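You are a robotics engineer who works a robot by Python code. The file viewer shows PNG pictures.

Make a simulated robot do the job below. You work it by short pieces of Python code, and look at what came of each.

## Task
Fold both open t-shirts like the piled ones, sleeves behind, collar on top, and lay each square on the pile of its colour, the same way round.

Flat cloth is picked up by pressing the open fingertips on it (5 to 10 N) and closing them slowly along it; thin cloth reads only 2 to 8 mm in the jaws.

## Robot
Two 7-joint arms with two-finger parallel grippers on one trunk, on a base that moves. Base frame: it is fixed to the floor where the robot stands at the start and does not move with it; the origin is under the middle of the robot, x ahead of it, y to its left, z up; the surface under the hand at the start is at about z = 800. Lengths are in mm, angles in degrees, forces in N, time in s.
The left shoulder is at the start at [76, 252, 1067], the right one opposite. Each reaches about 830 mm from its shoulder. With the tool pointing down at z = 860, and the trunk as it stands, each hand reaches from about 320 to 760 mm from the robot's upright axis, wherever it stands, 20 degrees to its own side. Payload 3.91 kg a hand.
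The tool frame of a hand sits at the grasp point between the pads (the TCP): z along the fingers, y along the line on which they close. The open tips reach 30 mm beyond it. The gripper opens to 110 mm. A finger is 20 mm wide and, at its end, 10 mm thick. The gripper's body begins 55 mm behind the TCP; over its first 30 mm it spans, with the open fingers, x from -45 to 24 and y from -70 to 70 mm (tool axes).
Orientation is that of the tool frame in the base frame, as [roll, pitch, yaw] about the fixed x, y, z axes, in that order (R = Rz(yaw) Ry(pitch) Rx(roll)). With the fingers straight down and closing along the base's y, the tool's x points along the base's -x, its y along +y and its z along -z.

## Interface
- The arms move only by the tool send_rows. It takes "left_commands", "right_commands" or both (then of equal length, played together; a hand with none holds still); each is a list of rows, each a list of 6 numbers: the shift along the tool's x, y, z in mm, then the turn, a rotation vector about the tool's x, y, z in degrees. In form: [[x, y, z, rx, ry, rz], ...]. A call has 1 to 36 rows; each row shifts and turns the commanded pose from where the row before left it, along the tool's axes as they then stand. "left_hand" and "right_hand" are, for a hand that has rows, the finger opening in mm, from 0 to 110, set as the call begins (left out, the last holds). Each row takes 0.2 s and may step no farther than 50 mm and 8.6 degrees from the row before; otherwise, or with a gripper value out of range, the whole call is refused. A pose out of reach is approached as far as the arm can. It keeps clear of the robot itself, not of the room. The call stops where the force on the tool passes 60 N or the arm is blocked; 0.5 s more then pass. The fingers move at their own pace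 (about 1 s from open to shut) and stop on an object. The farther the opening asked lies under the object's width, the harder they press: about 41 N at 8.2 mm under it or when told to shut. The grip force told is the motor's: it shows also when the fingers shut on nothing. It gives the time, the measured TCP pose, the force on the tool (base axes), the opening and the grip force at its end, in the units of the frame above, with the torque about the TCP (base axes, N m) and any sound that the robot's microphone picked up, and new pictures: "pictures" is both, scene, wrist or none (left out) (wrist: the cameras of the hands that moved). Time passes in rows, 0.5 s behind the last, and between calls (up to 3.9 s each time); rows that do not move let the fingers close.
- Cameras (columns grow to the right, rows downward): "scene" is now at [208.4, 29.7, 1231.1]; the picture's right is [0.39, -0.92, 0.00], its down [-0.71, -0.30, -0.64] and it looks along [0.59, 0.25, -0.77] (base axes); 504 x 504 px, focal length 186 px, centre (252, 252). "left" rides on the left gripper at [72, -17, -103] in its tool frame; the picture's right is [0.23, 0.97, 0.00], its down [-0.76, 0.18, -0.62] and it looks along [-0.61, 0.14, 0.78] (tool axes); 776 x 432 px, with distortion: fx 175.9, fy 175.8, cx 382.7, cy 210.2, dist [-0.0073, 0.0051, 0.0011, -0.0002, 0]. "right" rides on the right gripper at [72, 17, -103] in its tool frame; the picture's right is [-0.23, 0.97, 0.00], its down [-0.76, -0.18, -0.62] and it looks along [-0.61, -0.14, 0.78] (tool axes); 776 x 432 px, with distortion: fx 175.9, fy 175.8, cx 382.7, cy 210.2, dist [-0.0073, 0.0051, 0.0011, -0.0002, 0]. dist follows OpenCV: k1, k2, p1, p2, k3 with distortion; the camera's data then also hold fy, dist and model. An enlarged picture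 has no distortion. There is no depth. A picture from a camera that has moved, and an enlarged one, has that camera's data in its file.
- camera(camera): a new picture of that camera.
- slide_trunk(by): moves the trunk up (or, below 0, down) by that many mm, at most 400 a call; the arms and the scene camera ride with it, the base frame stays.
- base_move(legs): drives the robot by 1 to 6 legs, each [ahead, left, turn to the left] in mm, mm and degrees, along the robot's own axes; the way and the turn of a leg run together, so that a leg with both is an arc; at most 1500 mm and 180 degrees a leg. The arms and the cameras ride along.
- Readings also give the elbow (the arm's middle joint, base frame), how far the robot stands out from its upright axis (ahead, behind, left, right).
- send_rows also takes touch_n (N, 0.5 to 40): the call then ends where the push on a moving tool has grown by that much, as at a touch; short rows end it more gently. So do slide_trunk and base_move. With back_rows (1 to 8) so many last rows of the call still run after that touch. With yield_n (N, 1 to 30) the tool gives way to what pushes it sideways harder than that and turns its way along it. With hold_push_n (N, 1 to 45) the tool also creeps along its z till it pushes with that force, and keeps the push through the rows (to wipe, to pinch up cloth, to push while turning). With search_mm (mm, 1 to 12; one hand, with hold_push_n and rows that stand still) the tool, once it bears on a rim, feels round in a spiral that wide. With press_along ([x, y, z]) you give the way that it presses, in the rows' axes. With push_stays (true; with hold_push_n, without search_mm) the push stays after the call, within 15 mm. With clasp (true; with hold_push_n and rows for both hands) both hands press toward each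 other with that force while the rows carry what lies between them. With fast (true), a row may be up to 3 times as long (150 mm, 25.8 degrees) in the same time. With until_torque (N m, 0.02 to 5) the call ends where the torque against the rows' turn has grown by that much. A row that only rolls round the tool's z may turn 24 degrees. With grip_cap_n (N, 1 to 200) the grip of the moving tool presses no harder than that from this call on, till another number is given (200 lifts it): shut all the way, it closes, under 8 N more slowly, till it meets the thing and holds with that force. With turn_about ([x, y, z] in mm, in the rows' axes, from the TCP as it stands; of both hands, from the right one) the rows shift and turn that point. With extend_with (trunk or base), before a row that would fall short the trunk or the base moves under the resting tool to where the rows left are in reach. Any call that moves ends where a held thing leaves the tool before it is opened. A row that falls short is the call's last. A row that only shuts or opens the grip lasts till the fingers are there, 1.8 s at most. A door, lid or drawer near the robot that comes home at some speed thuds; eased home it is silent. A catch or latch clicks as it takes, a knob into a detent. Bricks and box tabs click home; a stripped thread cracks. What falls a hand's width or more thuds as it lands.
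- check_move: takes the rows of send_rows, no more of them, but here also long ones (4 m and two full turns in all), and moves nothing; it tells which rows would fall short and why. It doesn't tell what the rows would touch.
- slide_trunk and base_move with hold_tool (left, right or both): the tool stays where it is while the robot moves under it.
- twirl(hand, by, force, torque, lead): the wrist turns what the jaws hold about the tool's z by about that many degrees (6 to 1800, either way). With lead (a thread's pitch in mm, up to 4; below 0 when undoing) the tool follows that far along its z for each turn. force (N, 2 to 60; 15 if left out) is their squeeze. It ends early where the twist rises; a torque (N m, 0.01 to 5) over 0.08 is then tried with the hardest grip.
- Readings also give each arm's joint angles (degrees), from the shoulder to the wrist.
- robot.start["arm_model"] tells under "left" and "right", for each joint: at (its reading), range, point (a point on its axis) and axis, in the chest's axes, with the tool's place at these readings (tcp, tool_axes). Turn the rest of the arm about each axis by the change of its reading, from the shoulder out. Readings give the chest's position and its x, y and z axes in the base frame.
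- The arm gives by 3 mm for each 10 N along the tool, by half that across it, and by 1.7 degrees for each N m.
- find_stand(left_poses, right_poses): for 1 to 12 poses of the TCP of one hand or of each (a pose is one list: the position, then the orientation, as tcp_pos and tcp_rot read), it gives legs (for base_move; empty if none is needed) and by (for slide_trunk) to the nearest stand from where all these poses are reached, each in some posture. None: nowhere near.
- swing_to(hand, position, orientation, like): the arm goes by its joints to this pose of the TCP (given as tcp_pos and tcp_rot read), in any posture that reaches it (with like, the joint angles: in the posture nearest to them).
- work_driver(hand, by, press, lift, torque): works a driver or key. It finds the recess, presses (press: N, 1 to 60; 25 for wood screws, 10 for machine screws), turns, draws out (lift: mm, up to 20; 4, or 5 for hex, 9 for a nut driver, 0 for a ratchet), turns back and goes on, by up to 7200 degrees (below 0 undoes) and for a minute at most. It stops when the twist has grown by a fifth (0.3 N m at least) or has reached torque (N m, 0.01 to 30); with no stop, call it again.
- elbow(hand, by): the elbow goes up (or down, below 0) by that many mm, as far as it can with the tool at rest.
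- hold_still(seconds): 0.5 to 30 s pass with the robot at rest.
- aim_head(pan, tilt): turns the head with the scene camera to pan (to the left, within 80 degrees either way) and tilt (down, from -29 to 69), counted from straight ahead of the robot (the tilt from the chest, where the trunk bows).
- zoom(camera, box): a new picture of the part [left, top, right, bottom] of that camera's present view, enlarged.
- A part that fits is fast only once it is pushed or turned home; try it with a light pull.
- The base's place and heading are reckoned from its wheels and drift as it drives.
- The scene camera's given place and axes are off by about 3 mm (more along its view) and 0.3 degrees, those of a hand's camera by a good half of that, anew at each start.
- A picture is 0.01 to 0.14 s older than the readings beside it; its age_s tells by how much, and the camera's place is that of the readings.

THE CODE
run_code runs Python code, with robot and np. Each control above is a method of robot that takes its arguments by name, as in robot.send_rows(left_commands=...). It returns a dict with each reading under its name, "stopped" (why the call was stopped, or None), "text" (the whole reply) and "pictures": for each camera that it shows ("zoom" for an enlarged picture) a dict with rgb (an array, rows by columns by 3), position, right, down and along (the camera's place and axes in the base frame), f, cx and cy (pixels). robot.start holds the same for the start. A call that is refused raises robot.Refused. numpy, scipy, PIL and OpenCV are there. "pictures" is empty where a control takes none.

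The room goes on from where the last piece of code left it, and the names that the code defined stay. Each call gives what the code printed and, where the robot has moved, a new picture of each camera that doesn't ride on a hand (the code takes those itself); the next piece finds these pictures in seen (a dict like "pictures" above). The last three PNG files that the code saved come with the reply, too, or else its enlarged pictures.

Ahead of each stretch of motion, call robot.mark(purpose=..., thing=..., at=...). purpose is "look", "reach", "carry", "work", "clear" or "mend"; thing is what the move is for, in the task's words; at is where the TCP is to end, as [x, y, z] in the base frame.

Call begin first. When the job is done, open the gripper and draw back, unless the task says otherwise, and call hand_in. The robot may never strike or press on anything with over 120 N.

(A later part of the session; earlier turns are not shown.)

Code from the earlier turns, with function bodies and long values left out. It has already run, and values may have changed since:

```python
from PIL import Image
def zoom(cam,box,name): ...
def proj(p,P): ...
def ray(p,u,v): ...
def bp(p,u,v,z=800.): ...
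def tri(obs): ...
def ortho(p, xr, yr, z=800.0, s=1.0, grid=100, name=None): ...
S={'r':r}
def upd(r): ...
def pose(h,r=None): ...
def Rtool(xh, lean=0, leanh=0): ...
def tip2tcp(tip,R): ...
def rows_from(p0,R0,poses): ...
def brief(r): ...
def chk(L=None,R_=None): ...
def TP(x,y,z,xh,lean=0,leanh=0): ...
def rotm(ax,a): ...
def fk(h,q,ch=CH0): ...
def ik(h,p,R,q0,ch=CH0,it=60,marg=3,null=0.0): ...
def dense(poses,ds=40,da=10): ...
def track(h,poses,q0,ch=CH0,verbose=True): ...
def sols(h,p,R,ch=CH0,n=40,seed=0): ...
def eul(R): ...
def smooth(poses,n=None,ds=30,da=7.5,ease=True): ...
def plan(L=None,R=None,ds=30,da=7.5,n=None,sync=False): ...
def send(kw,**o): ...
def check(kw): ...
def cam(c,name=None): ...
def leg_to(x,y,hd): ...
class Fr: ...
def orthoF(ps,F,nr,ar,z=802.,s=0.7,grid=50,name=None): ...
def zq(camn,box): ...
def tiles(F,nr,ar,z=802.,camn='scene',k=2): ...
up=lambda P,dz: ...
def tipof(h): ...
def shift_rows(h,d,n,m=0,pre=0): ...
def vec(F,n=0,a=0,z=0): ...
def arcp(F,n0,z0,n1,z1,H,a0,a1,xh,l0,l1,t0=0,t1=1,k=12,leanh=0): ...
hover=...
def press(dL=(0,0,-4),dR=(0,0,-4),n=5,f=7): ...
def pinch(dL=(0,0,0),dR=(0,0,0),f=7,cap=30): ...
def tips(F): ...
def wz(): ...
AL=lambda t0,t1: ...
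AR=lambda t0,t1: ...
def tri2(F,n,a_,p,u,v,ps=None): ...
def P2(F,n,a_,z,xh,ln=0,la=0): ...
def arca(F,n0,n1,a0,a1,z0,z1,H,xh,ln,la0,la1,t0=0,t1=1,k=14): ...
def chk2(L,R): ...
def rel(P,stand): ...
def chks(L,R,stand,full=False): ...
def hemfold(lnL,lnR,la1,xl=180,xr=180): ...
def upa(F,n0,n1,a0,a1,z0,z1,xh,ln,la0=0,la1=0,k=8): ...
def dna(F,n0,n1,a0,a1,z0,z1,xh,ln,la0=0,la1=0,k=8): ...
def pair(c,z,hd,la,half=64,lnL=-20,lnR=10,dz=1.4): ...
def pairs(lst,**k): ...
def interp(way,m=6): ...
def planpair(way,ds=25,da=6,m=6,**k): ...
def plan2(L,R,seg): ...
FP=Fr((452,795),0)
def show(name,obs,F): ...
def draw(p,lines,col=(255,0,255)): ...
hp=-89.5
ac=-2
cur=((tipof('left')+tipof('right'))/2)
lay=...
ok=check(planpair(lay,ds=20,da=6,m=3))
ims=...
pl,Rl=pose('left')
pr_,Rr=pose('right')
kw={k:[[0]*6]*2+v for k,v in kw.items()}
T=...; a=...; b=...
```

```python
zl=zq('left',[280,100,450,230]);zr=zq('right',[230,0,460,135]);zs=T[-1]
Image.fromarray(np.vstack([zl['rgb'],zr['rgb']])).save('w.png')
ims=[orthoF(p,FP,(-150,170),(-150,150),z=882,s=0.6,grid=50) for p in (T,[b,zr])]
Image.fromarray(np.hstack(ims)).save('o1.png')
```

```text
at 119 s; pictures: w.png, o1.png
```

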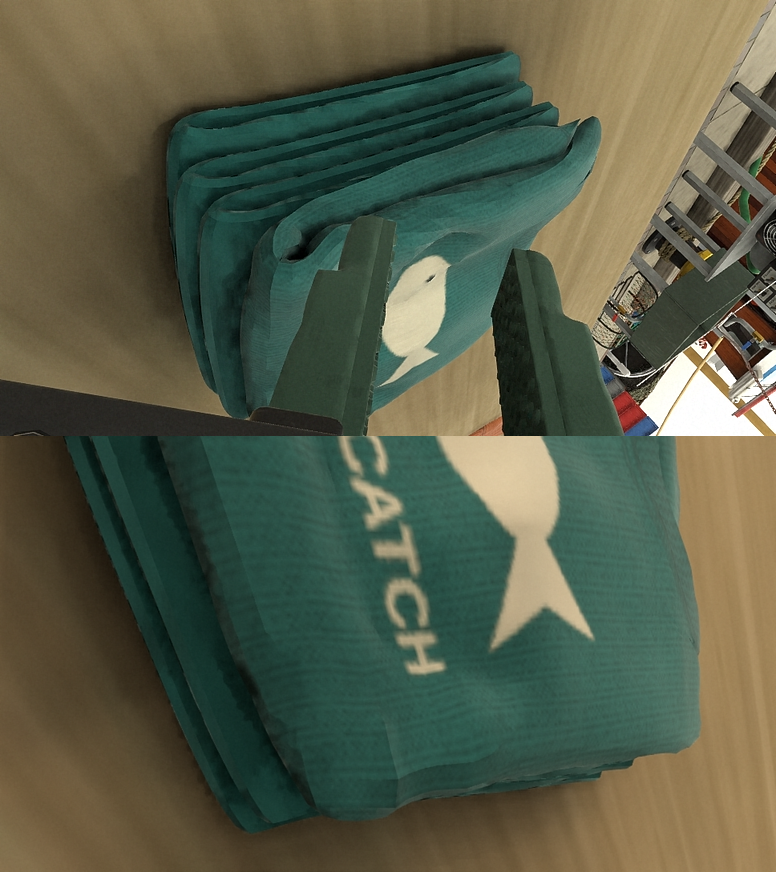

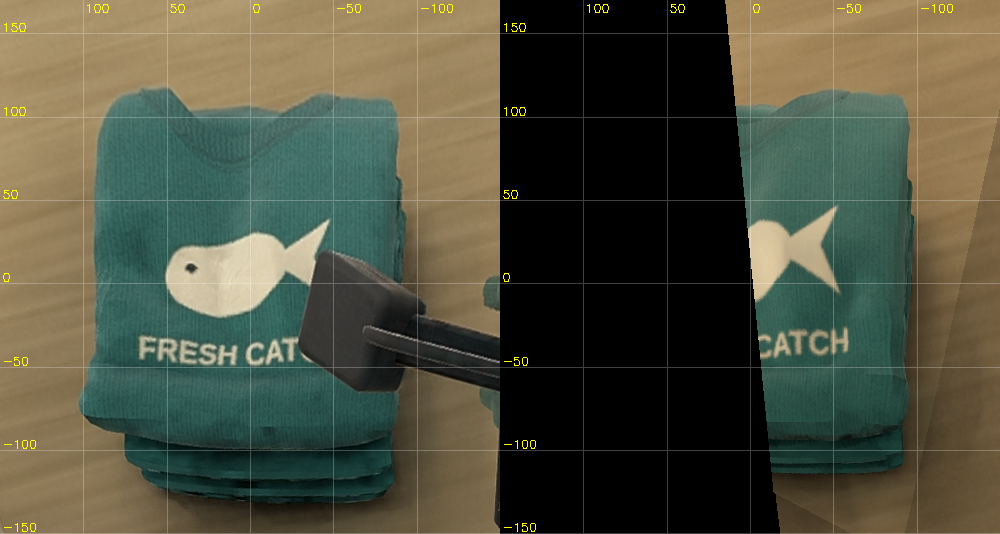

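```python
def RB(): 
    x,y,h=S['r']['robot x, y, heading'];return Fr((x,y),h)
B=RB()
robot.mark(purpose='reach',thing='orange t-shirt, shoulder and hem on the far fold line',at=[800,30,990])
kw=plan(L=[B.P(560,225,985,90)],R=[B.P(520,-200,985,90)],ds=35,da=7.5)
if check(kw):
    send(kw,left_hand=40,right_hand=40)
    lg=leg_to(236,-373,18);print(lg)
    r=upd(robot.base_move(legs=[lg]));brief(r)
    r=upd(robot.aim_head(pan=0,tilt=52))
    FO=Fr((697,40),18.5)
    orthoF(tiles(FO,(-320,320),(-560,60)),FO,(-360,340),(-600,80),s=0.75,name='o1.png')
```

```text
9 rows: every row is in reach
t 121.0 stopped: None
  left [469.6, 942.0, 1014.8] [179.8, 0.1, 95.7] F [-0.7, 0.2, 0.3] w 39.5 gf 0.1 q [131.1, 37.9, -80.1, 87.4, 96.7, -105.5, -39.0]
  right [471.1, 515.2, 1015.8] [179.9, 0.3, 95.5] F [-0.6, 0.2, 0.1] w 39.9 gf 0.0 q [147.4, 39.4, -101.5, 97.3, -70.2, 92.8, -33.5]
  base [-65.7, 663.2, 5.6] chest [-8.9, 671.3, 1078.7] trunk [-331.0, 183.0] out [620.0, 310.0, 510.0, 510.0]
   ["left joints allow a turn about the tool's z of: [130.0, -210.0]", "right joints allow a turn about the tool's z of: [210.0, -140.0]", 'stops so far: 1']
[83.58851665618812, -1078.1016195832572, 12.4]
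t 130.7 stopped: None
  left [713.4, 4.0, 1015.5] [179.6, 0.1, 107.8] F [-0.3, 0.0, -0.1] w 39.5 gf 0.0 q [131.0, 37.9, -80.0, 87.5, 96.6, -105.5, -38.9]
  right [804.7, -412.6, 1015.9] [179.9, 0.1, 107.6] F [-0.3, -0.2, 0.1] w 39.9 gf 0.0 q [147.4, 39.6, -101.4, 97.3, -70.2, 92.7, -33.6]
  base [247.7, -379.8, 17.9] chest [302.9, -360.9, 1078.4] trunk [-331.0, 183.0] out [620.0, 310.0, 510.0, 510.0]
   ['stops so far: 1']
at 132 s; pictures: scene, o1.png
```

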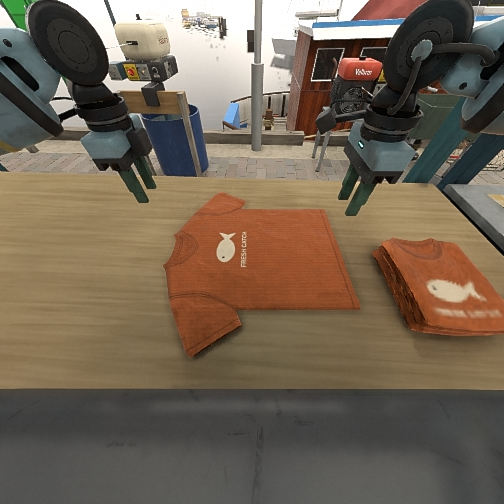

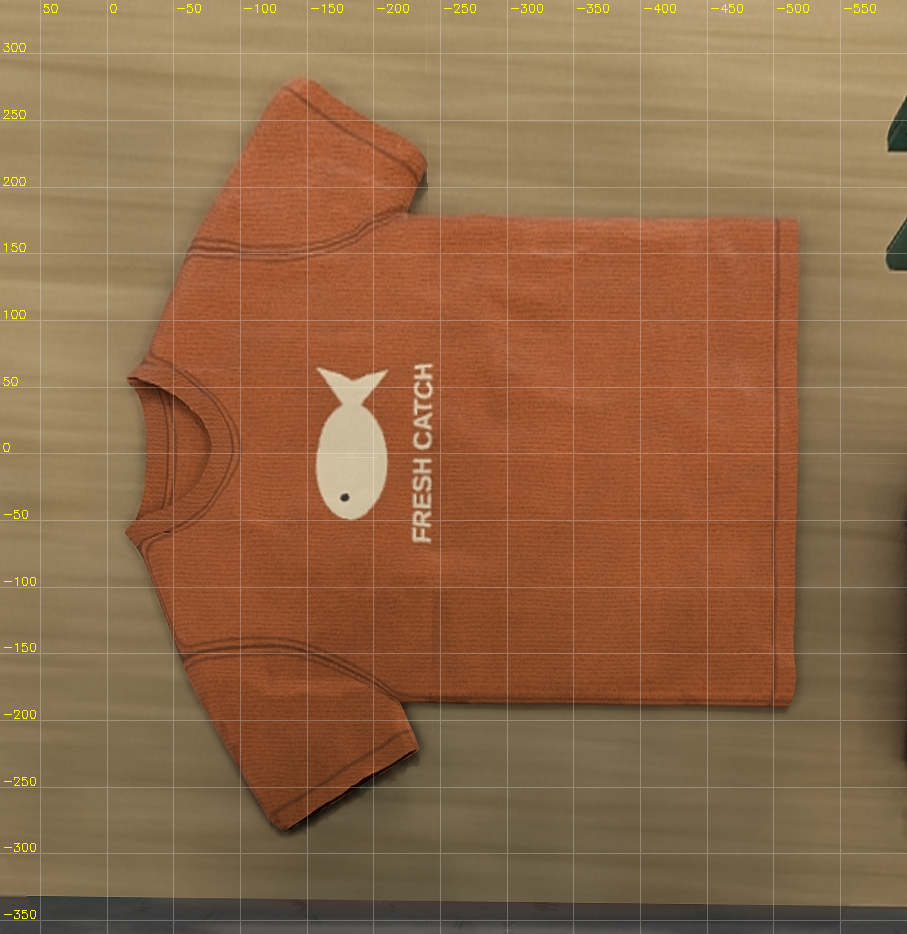

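```python
FO=Fr(FO.w(-1.5,-13.5),17.95)
print('robot',FO.l(S['r']['robot x, y, heading']))
zs=zq('scene',[365,215,504,354]);b=cam('right','r.png')
Image.fromarray(zs['rgb']).save('z1.png')
ims=[orthoF(p,FO,(-260,80),(-870,-540),z=862,s=0.6,grid=50) for p in ([cam('scene'),zs],tiles(FO,(-260,80),(-870,-540),z=862,camn='right',k=1))]
Image.fromarray(np.hstack(ims)).save('o1.png')
```

```text
robot [-555.44 -247.38]
at 132 s; pictures: r.png, z1.png, o1.png
```

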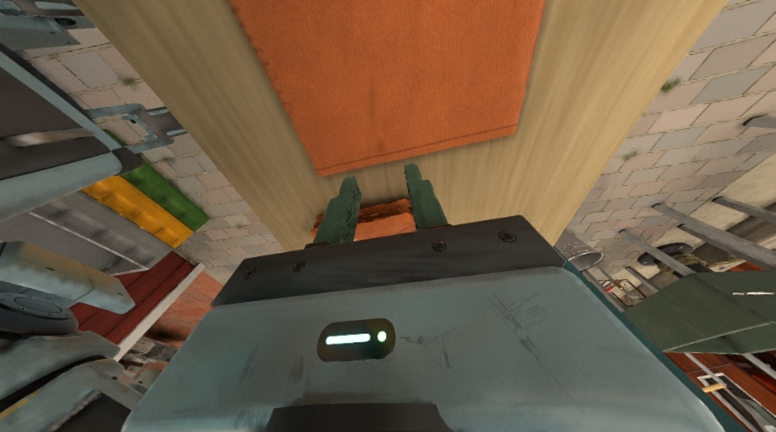

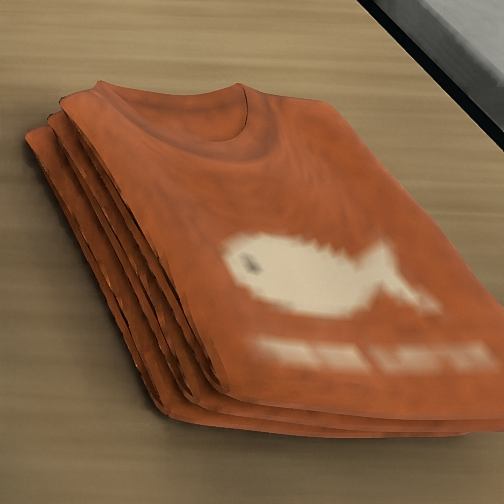

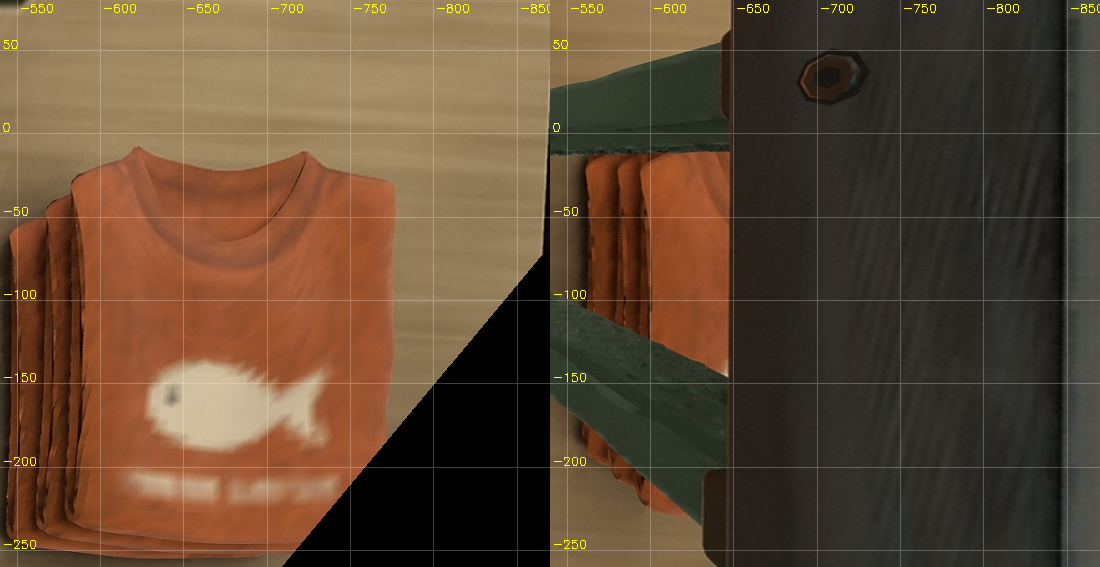

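```python
aL,aR=-52,-486
def both(way,aL,aR,xh=90,m=4):
    W=interp(way,m);return [FO.P(n,aL,z,xh,l) for n,z,l in W],[FO.P(n,aR,z,xh,l) for n,z,l in W]
def planboth(way,aL,aR,ds=25,da=6,xh=90):
    L,R=both(way,aL,aR,xh);L=[pose('left')]+L;R=[pose('right')]+R
    seg=np.array([max(max(np.linalg.norm(W[i+1][0]-W[i][0])/ds,(W[i][1].inv()*W[i+1][1]).magnitude()*57.3/da) for W in(L,R)) for i in range(len(L)-1)])+1e-6
    return plan2(L,R,seg)
upw=[(99,802,0),(99,830,0),(110,930,-12),(160,1080,-30),(205,1170,-42),(215,1190,-45)]
dnw=[(215,1190,-45),(222,1165,-45),(160,1122,-45),(80,1050,-42),(5,975,-40)]
print(chks(*both([(99,802,0)]+upw+dnw[1:],aL,aR,m=1),S['r']['robot x, y, heading']))
print(chks(*both([(-85,975,-40),(-85,975,-40),(-150,885,-35),(-198,820,-32)],aL,aR,m=1),(*FO.w(-645,-247),17.9)))
gL=FO.P(99,aL,812,90);gR=FO.P(99,aR,812,90)
robot.mark(purpose='reach',thing='orange t-shirt, shoulder and hem on the far fold line',at=gL[0].tolist())
kw=plan(L=[up(gL,35),gL],R=[up(gR,35),gR],ds=32)
if check(kw):
    send(kw);hover(FO)
```

```text
every row is in reach
every row is in reach
10 rows: every row is in reach
t 134.2 stopped: None
  left [809.8, 8.3, 841.3] [179.9, 0.1, 107.8] F [-0.4, -0.2, 0.2] w 39.5 gf 0.0 q [116.5, 23.7, -86.7, 61.2, 85.2, -88.5, -52.7]
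  right [943.9, -404.9, 841.4] [179.9, 0.2, 108.1] F [-0.2, -0.3, 0.0] w 39.9 gf 0.0 q [126.4, 27.0, -107.1, 61.7, -79.4, 78.9, -57.3]
  base [247.7, -379.8, 17.9] chest [303.2, -360.0, 1079.6] trunk [-331.0, 183.0] out [710.0, 310.0, 430.0, 450.0]
   ["left joints allow a turn about the tool's z of: [120.0, -220.0]", "right joints allow a turn about the tool's z of: [230.0, -110.0]", 'stops so far: 1']
left [ 98.96 -51.46] 811.3000913851331
right [  99.19 -485.93] 811.4002284625892
at 134 s; pictures: scene, o1.png
```

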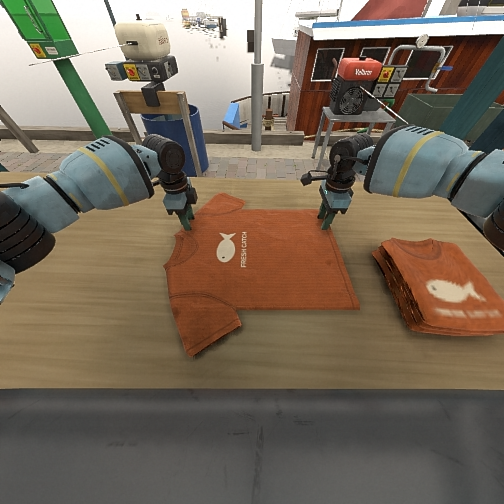

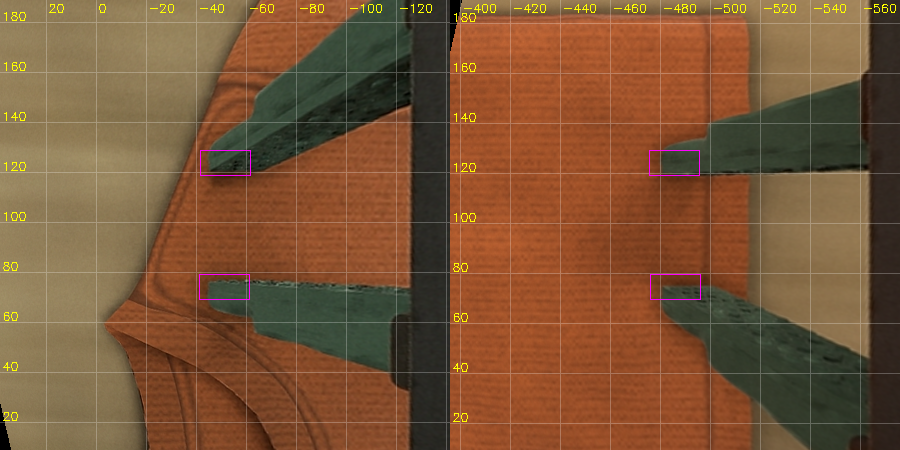

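```python
r=press(vec(FO,0,0,-5),vec(FO,0,-8,-5),f=8)
if min(r['left_wrist_force'][2],r['right_wrist_force'][2])>4:
    robot.mark(purpose='work',thing='orange t-shirt, pinch the far fold line',at=FO.w(99,-52,831).tolist())
    pinch(f=8)
tips(FO);wz();zoom('scene',[290,185,360,255],'z1.png');
```

```text
t 135.8 stopped: None
  left [810.3, 8.2, 831.7] [179.9, 0.2, 107.9] F [-0.7, 0.3, 8.7] w 39.5 gf 0.1 q [115.5, 23.4, -86.7, 60.4, 84.7, -87.6, -53.1]
  right [945.7, -412.0, 829.5] [179.8, 0.1, 108.1] F [0.2, 1.4, 7.8] w 39.5 gf 0.0 q [125.2, 27.7, -107.1, 61.3, -79.9, 77.8, -58.2]
  base [247.7, -379.8, 17.9] chest [302.3, -360.6, 1079.6] trunk [-331.0, 183.0] out [710.0, 310.0, 430.0, 450.0]
   ["left joints allow a turn about the tool's z of: [120.0, -220.0]", "right joints allow a turn about the tool's z of: [230.0, -110.0]", 'stops so far: 1']
t 138.9 stopped: None
  left [809.7, 7.2, 831.7] [179.7, 0.3, 107.7] F [0.2, -1.1, 6.4] w 3.1 gf 26.1 q [115.4, 23.5, -86.5, 60.8, 84.5, -87.6, -52.9]
  right [946.5, -412.2, 829.7] [179.8, 0.0, 107.9] F [-0.2, -0.6, 9.4] w 3.5 gf 25.4 q [125.1, 27.6, -106.9, 61.0, -79.9, 77.9, -58.1]
  base [247.7, -379.8, 17.9] chest [302.4, -360.7, 1079.6] trunk [-331.0, 183.0] out [710.0, 310.0, 430.0, 450.0]
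   ["left joints allow a turn about the tool's z of: [120.0, -220.0]", "right joints allow a turn about the tool's z of: [230.0, -110.0]", 'stops so far: 1']
left [ 98.63 -52.58] 801.7
right [  99.47 -493.57] 799.7
z1.png (504, 504, 3) {'position': array([ 447.6, -313.8, 1230.6]), 'right': array([ 0.31, -0.95,  0.  ]), 'down': array([-0.75, -0.24, -0.62]), 'along': array([ 0.59,  0.19, -0.79]), 'f': 1339.2, 'cx': -273.6, 'cy': 482.4, 'age_s': 0.049}
at 139 s; pictures: scene, w.png, z1.png
```

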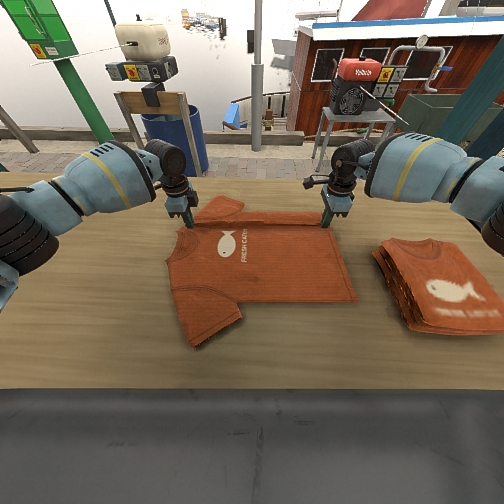

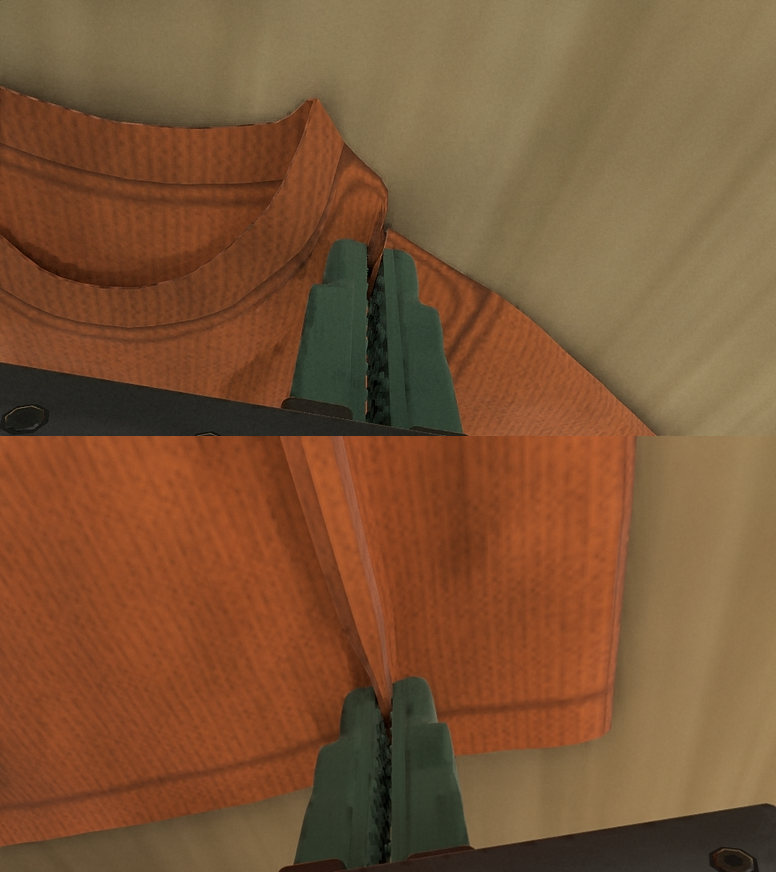

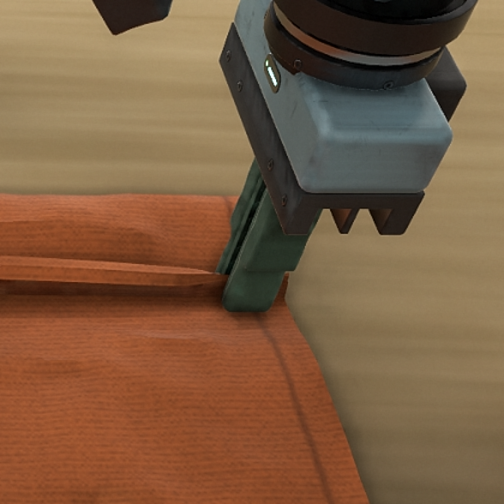

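```python
aL,aR=-51,-495
robot.mark(purpose='work',thing='orange t-shirt, turn over with one side folded onto the back',at=FO.w(-198,-51,845).tolist())
kw=planboth(upw,aL,aR,ds=24)
if check(kw):
    send(kw);tips(FO)
    a=cam('left','l.png');b=cam('right','r.png');zoom('scene',[140,40,380,280],'z1.png')
```

```text
19 rows: every row is in reach
t 143.2 stopped: None
  left [902.7, 37.6, 1206.3] [135.2, -0.4, 108.1] F [-0.4, -0.2, -0.1] w 3.1 gf 25.4 q [144.1, 17.2, -78.7, 48.1, 70.5, -79.2, -59.4]
  right [1037.7, -384.3, 1205.8] [135.0, 0.1, 108.1] F [-0.6, 0.5, -0.1] w 3.5 gf 25.4 q [151.4, 23.6, -97.1, 50.3, -92.5, 70.7, -62.2]
  base [247.7, -379.8, 17.9] chest [303.3, -360.5, 1079.4] trunk [-331.0, 183.0] out [780.0, 310.0, 400.0, 420.0]
   ["left joints allow a turn about the tool's z of: [110.0, -240.0]", "right joints allow a turn about the tool's z of: [230.0, -110.0]", 'stops so far: 1']
left [217.46 -51.96] 1185.0
right [ 215.94 -495.11] 1184.6
z1.png (504, 504, 3) {'position': array([ 448.9, -313.5, 1230.3]), 'right': array([ 0.31, -0.95,  0.  ]), 'down': array([-0.75, -0.24, -0.61]), 'along': array([ 0.58,  0.19, -0.79]), 'f': 390.6, 'cx': 235.2, 'cy': 445.2, 'age_s': 0.047}
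at 144 s; pictures: scene, l.png, r.png, z1.png
```

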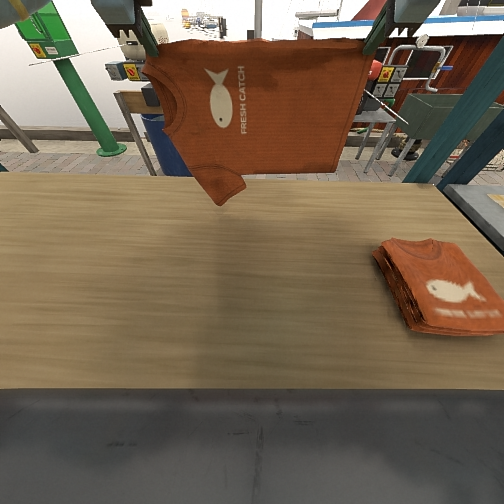

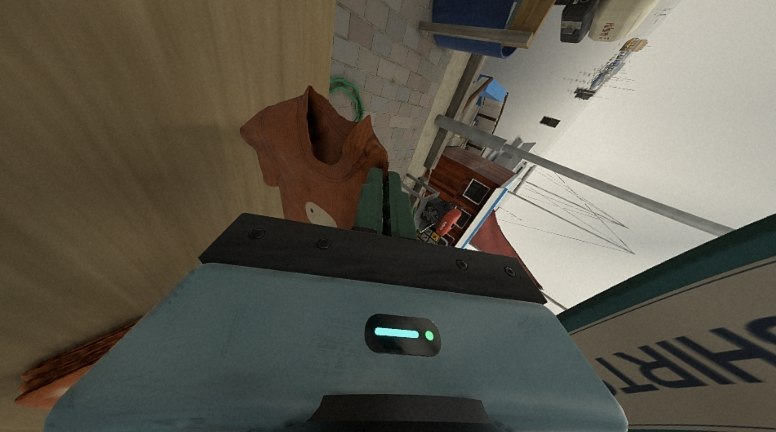

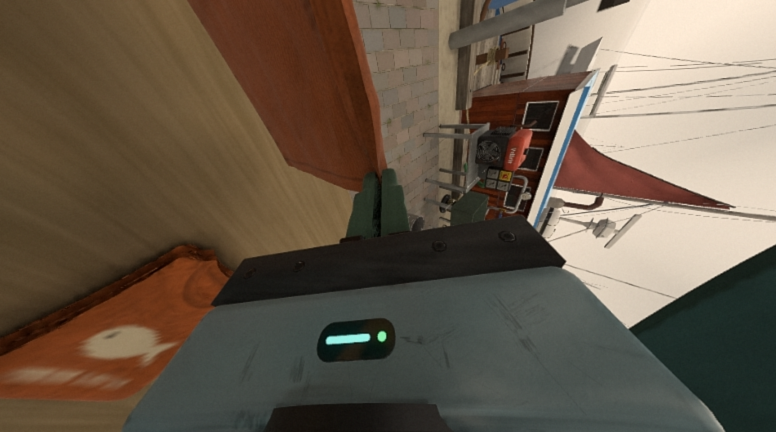

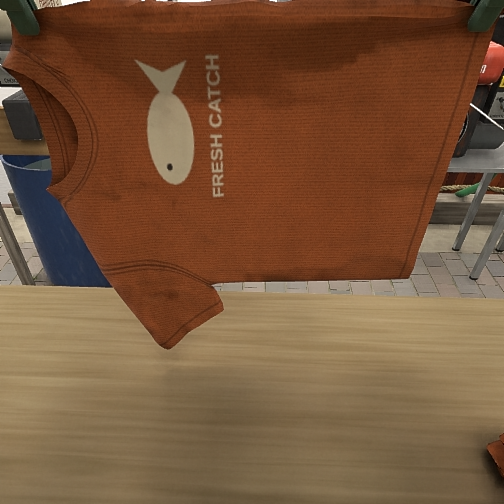

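```python
zs=zq('scene',[140,40,380,280])
show('sleeve tip',[(zs,167,348),(a,241,131)],FO)
show('hem corner',[(zs,409,278),(b,287,164)],FO)
show('collar tip',[(zs,49,190),(a,309,86)],FO)
```

```text
sleeve tip [ 193. -134.] 811 [array([ 1.3, -0.9]), array([-1.2, -1.3])]
hem corner [ 210. -512.] 924 [array([3.6, 0.1]), array([-0.7, -2.7])]
collar tip [226.  -9.] 1036 [array([ 1.3, -0.8]), array([-1.1, -1.9])]
at 148 s; pictures: 381_zoom.png
```

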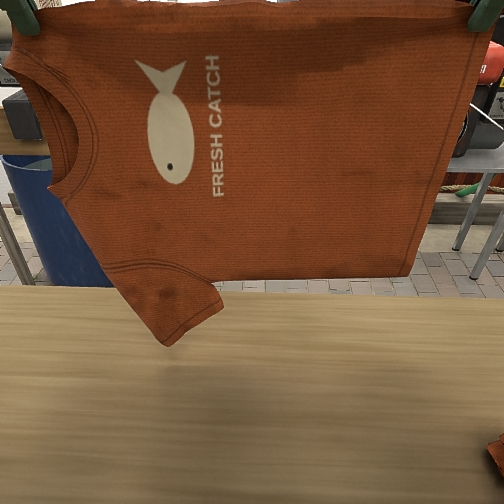

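```python
dnw=[(217,1185,-45),(205,1170,-45),(150,1146,-45),(95,1098,-44),(45,1052,-42),(0,1008,-40)]
kw=planboth(dnw,aL,aR,ds=22)
if check(kw):
    send(kw);tips(FO)
    a=cam('left','l.png');b=cam('right','r.png')
```

```text
15 rows: every row is in reach
t 155.0 stopped: None
  left [697.2, -28.4, 1031.2] [140.0, 0.2, 108.1] F [-0.2, -1.0, 0.0] w 3.1 gf 25.6 q [133.0, 48.5, -82.4, 123.0, 66.4, -88.4, -16.1]
  right [833.4, -449.5, 1032.4] [139.9, -0.2, 108.0] F [-0.3, 0.4, 0.0] w 3.5 gf 25.8 q [149.6, 57.1, -101.6, 123.8, -108.2, 75.6, -20.3]
  base [247.7, -379.8, 17.9] chest [303.2, -360.5, 1079.3] trunk [-331.0, 183.0] out [560.0, 310.0, 550.0, 580.0]
   ["left joints allow a turn about the tool's z of: [160.0, -200.0]", "right joints allow a turn about the tool's z of: [200.0, -150.0]", 'stops so far: 1']
left [ -0.24 -51.65] 1008.2
right [  -0.4 -494.1] 1009.5
at 155 s; pictures: scene, l.png, r.png
```

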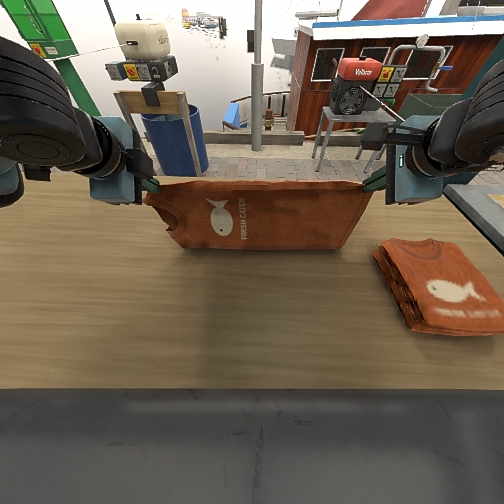

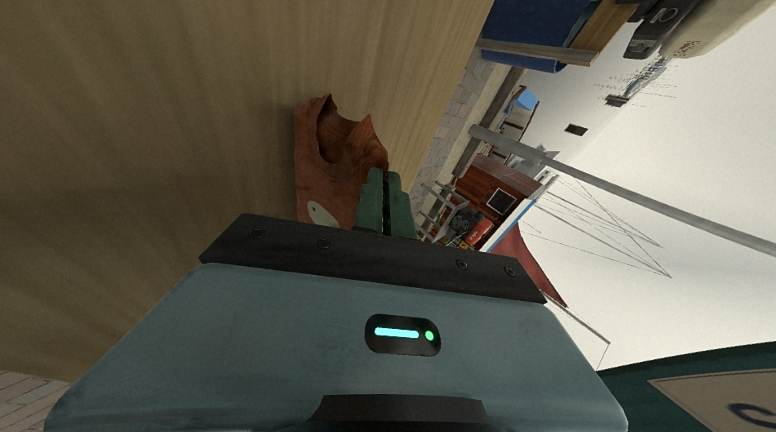

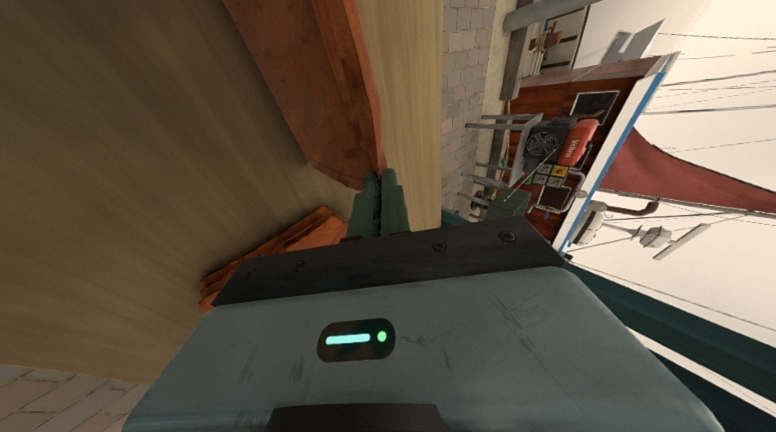

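```python
r=upd(robot.base_move(legs=[[-85,0,0]],hold_tool='both'));brief(r);tips(FO);print(FO.l(r['robot x, y, heading']))
dnw=[(0,1008,-40),(-70,945,-38),(-135,882,-35),(-175,842,-33),(-198,822,-32)]
kw=planboth(dnw,aL,aR,ds=19)
if not r['stopped'] and check(kw):
    send(kw);tips(FO)
    a=cam('left','l.png');b=cam('right','r.png')
    orthoF(tiles(FO,(-260,240),(-560,60)),FO,(-260,240),(-580,80),s=0.7,name='o1.png')
```

```text
t 158.4 stopped: None
  left [695.6, -30.1, 1031.7] [139.9, 0.2, 108.0] F [-0.6, -0.7, -0.2] w 3.1 gf 24.9 q [132.1, 42.1, -84.2, 104.6, 64.9, -81.8, -26.5]
  right [831.8, -451.3, 1033.0] [140.2, -0.1, 107.9] F [-1.0, 0.6, -0.3] w 3.5 gf 25.1 q [146.0, 48.6, -102.2, 104.9, -107.1, 69.8, -29.6]
  base [161.8, -406.2, 17.5] chest [220.9, -387.2, 1077.9] trunk [-330.0, 184.0] out [650.0, 310.0, 520.0, 550.0]
   ['stops so far: 1']
left [ -2.24 -52.81] 1008.8
right [  -2.6  -495.39] 1010.0
[-645.29 -246.03]
17 rows: every row is in reach
t 162.2 stopped: None
  left [512.8, -87.5, 847.0] [147.9, -0.1, 107.8] F [0.1, -0.9, 0.1] w 3.1 gf 25.7 q [114.5, 53.6, -96.3, 142.6, 45.3, -86.6, 1.8]
  right [649.7, -509.4, 846.7] [147.9, 0.1, 108.2] F [-0.4, 0.7, -0.1] w 3.1 gf 25.4 q [131.1, 63.1, -114.6, 143.3, -133.9, 73.8, -1.4]
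  base [162.0, -406.1, 17.5] chest [221.5, -387.0, 1077.8] trunk [-330.0, 184.0] out [460.0, 310.0, 570.0, 600.0]
   ["left joints allow a turn about the tool's z of: [200.0, -210.0]", "right joints allow a turn about the tool's z of: [180.0, -180.0]", 'stops so far: 1']
left [-197.22  -51.01] 821.6
right [-197.   -494.54] 821.3
at 162 s; pictures: scene, l.png, r.png, o1.png
```

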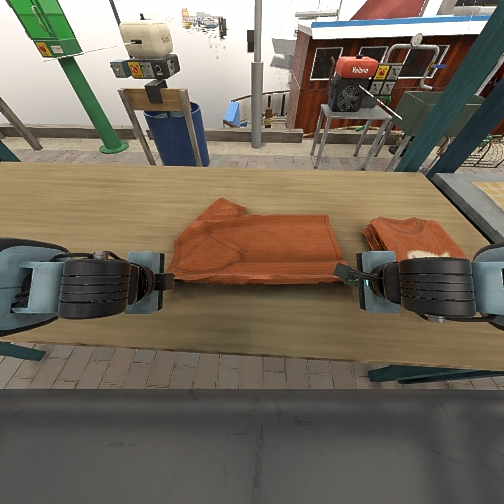

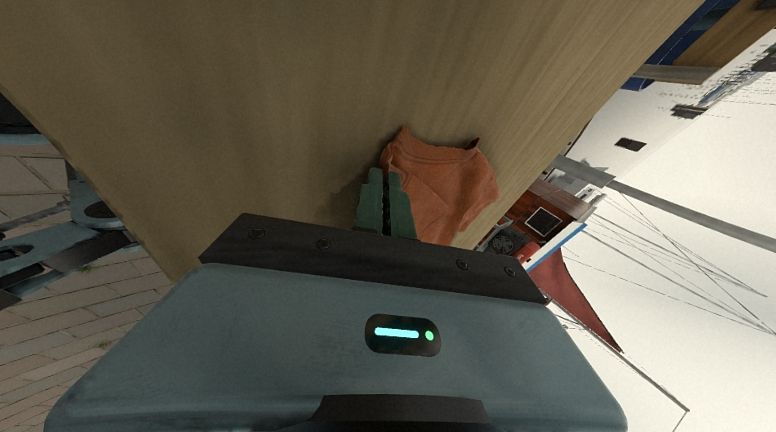

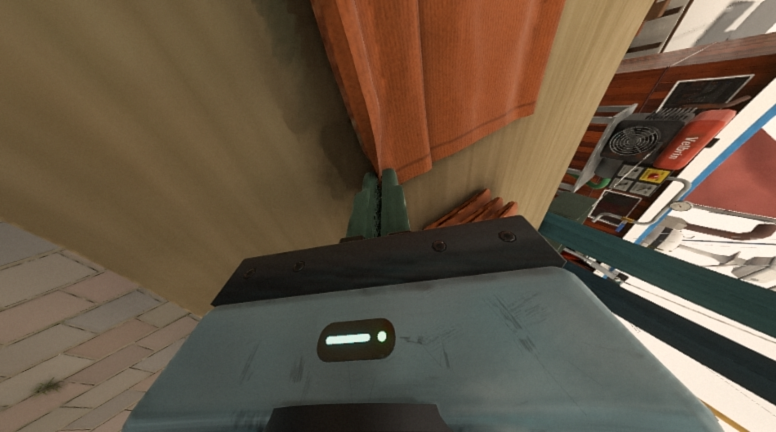

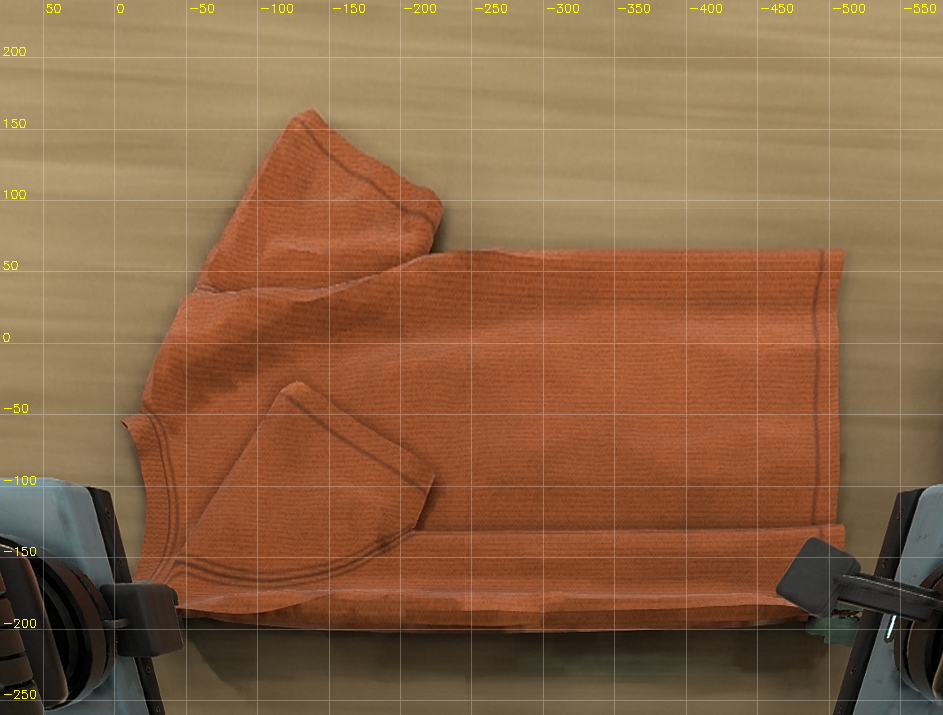

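```python
robot.mark(purpose='clear',thing='orange t-shirt, near fold',at=FO.w(-120,-40,920).tolist())
kw=plan(L=[FO.P(-199,-30,824,90,-31),FO.P(-197,-12,835,90,-29),FO.P(-150,-15,875,90,-18),FO.P(20,-120,895,90,0)],R=[FO.P(-199,-515,824,90,-31),FO.P(-197,-530,838,90,-29),FO.P(-165,-522,880,90,-18),FO.P(-40,-492,895,90,0)],ds=24)
kw={k:[[0]*6]*2+v for k,v in kw.items()}
if check(kw):
    send(kw,left_hand=32,right_hand=30)
    robot.mark(purpose='reach',thing='orange t-shirt, far sleeve and hem corner',at=FO.w(120,-130,842).tolist())
    r=upd(robot.base_move(legs=[[85,0,0]]));print(r['stopped'],FO.l(r['robot x, y, heading']));tips(FO)
    orthoF(tiles(FO,(-260,240),(-560,60)),FO,(-260,240),(-580,80),s=0.7,name='o1.png')
    hover(FO,name='o2.png',rad=110);b=cam('right','r.png')
```

```text
18 rows: every row is in reach
t 166.7 stopped: None
  left [755.7, -80.5, 924.9] [-179.9, 0.1, 108.1] F [-0.7, 0.2, 0.2] w 32.2 gf 0.0 q [125.6, 13.4, -87.7, 52.7, 91.0, -94.7, -50.3]
  right [813.7, -455.3, 924.7] [-180.0, -0.2, 107.8] F [-0.6, -0.4, 0.4] w 30.4 gf 0.0 q [136.6, 36.7, -105.5, 80.2, -77.2, 85.4, -48.6]
  base [162.0, -406.1, 17.5] chest [221.3, -386.9, 1078.2] trunk [-330.0, 184.0] out [720.0, 310.0, 370.0, 500.0]
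   ["left joints allow a turn about the tool's z of: [120.0, -220.0]", "right joints allow a turn about the tool's z of: [230.0, -120.0]", 'stops so far: 1']
None [-557.22 -245.44]
left [ 106.13 -120.02] 894.6
right [  45.26 -494.02] 894.8
left [ 106.13 -120.02] 894.6000456926014
right [  45.26 -494.02] 894.8001827702662
at 168 s; pictures: scene, o1.png, o2.png, r.png
```

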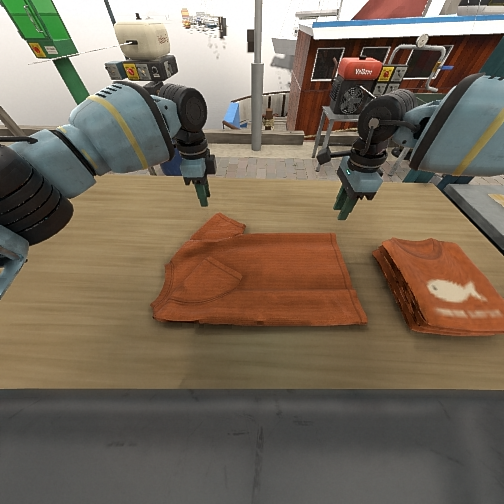

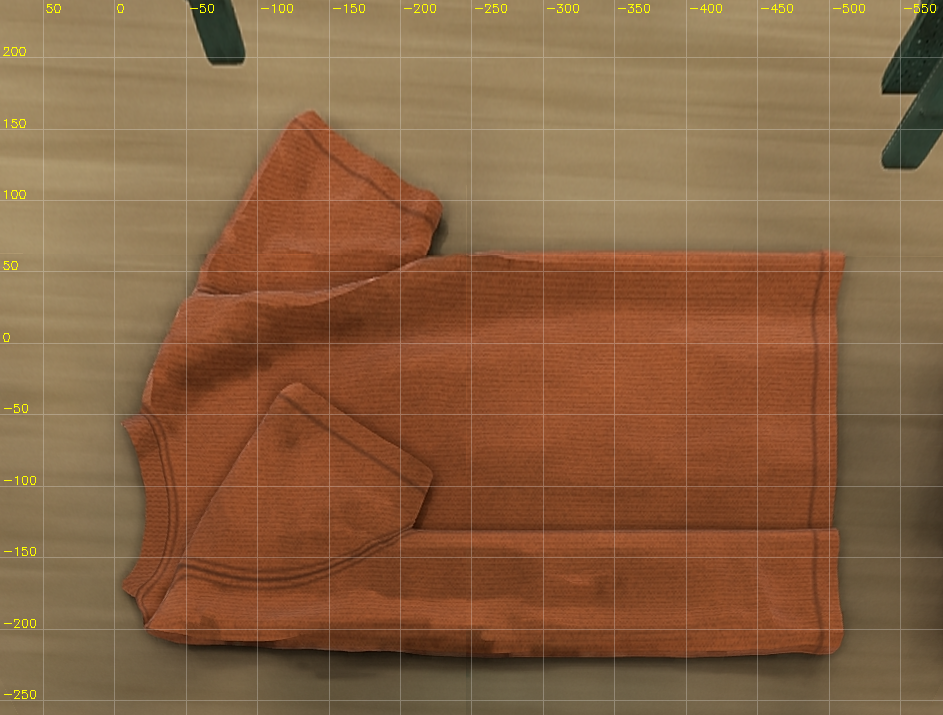

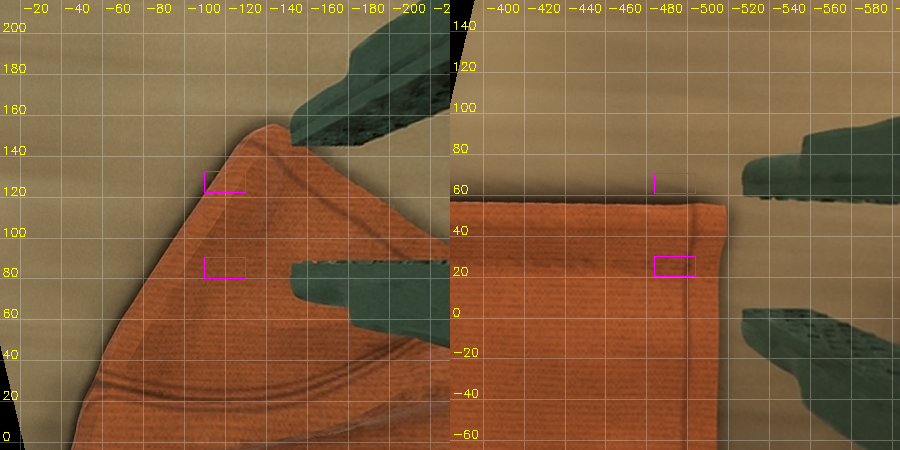

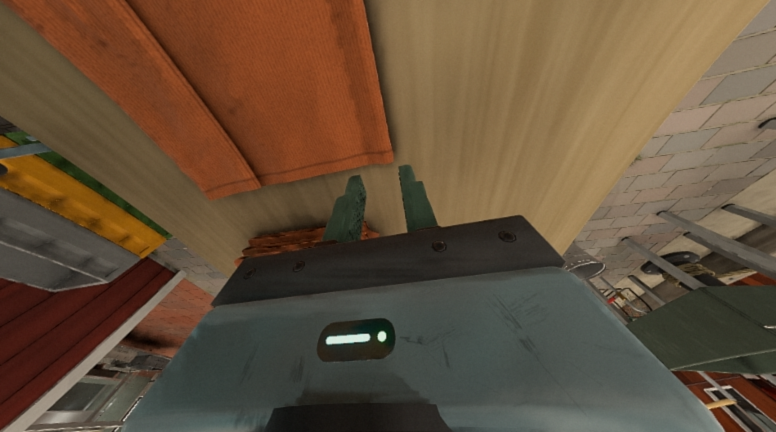

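```python
gL=FO.P(115,-142,816,90);gR=FO.P(27,-498,816,90)
kw=plan(L=[up(gL,20),gL],R=[up(gR,20),gR],ds=25)
if check(kw):
    send(kw);hover(FO,z=806)
    r=press(vec(FO,0,0,-9),vec(FO,0,0,-9),f=7.5)
    if min(r['left_wrist_force'][2],r['right_wrist_force'][2])>4:
        robot.mark(purpose='work',thing='orange t-shirt, pinch far sleeve and hem corner',at=FO.w(103,-142,831).tolist())
        pinch(vec(FO,-13,0,0),vec(FO,-13,0,0),f=7.5)
    tips(FO);wz()
    orthoF(tiles(FO,(-260,240),(-560,60)),FO,(-260,240),(-580,80),s=0.7,name='o2.png')
```

```text
6 rows: every row is in reach
t 169.8 stopped: None
  left [853.5, -72.8, 846.6] [180.0, 0.1, 108.0] F [-0.6, -0.2, -0.1] w 32.2 gf 0.0 q [118.3, 8.3, -88.4, 45.8, 86.7, -88.3, -52.2]
  right [879.1, -439.3, 846.4] [179.9, -0.2, 107.8] F [-0.3, -0.3, 0.1] w 30.4 gf 0.1 q [129.8, 39.6, -107.5, 86.2, -82.9, 77.9, -45.1]
  base [245.7, -378.4, 17.7] chest [303.2, -360.7, 1078.2] trunk [-331.0, 184.0] out [730.0, 310.0, 340.0, 520.0]
   ["left joints allow a turn about the tool's z of: [120.0, -220.0]", "right joints allow a turn about the tool's z of: [220.0, -120.0]", 'stops so far: 1']
left [ 115.49 -142.08] 816.6000456926014
right [  26.95 -498.47] 816.4002284625892
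t 171.3 stopped: None
  left [853.1, -73.2, 831.9] [179.8, 0.1, 108.0] F [0.0, 1.2, 8.0] w 32.2 gf 0.1 q [116.9, 7.9, -88.4, 45.1, 85.8, -87.0, -52.5]
  right [878.8, -439.1, 830.3] [179.8, -0.1, 107.8] F [-0.3, -1.2, 7.7] w 30.4 gf 0.0 q [128.1, 39.3, -107.8, 85.8, -84.1, 76.4, -45.1]
  base [245.7, -378.4, 17.7] chest [302.1, -361.2, 1078.2] trunk [-331.0, 184.0] out [730.0, 310.0, 340.0, 520.0]
   ["left joints allow a turn about the tool's z of: [120.0, -220.0]", "right joints allow a turn about the tool's z of: [220.0, -120.0]", 'stops so far: 1']
t 173.5 stopped: None
  left [841.3, -77.4, 832.0] [179.9, 0.1, 107.9] F [1.4, 0.5, 7.5] w 2.1 gf 24.7 q [116.6, 10.8, -88.2, 51.8, 85.4, -87.3, -48.8]
  right [866.9, -442.2, 830.4] [179.6, -0.1, 108.1] F [1.0, 0.9, 7.6] w 2.8 gf 26.1 q [128.5, 41.0, -107.9, 89.5, -85.0, 76.2, -43.2]
  base [245.7, -378.4, 17.7] chest [302.3, -361.0, 1078.2] trunk [-331.0, 184.0] out [720.0, 310.0, 360.0, 520.0]
   ["left joints allow a turn about the tool's z of: [120.0, -220.0]", "right joints allow a turn about the tool's z of: [210.0, -120.0]", 'stops so far: 1']
left [ 102.52 -142.7 ] 802.0
right [  14.6  -497.52] 800.4
at 174 s; pictures: scene, o1.png, w.png, o2.png
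```

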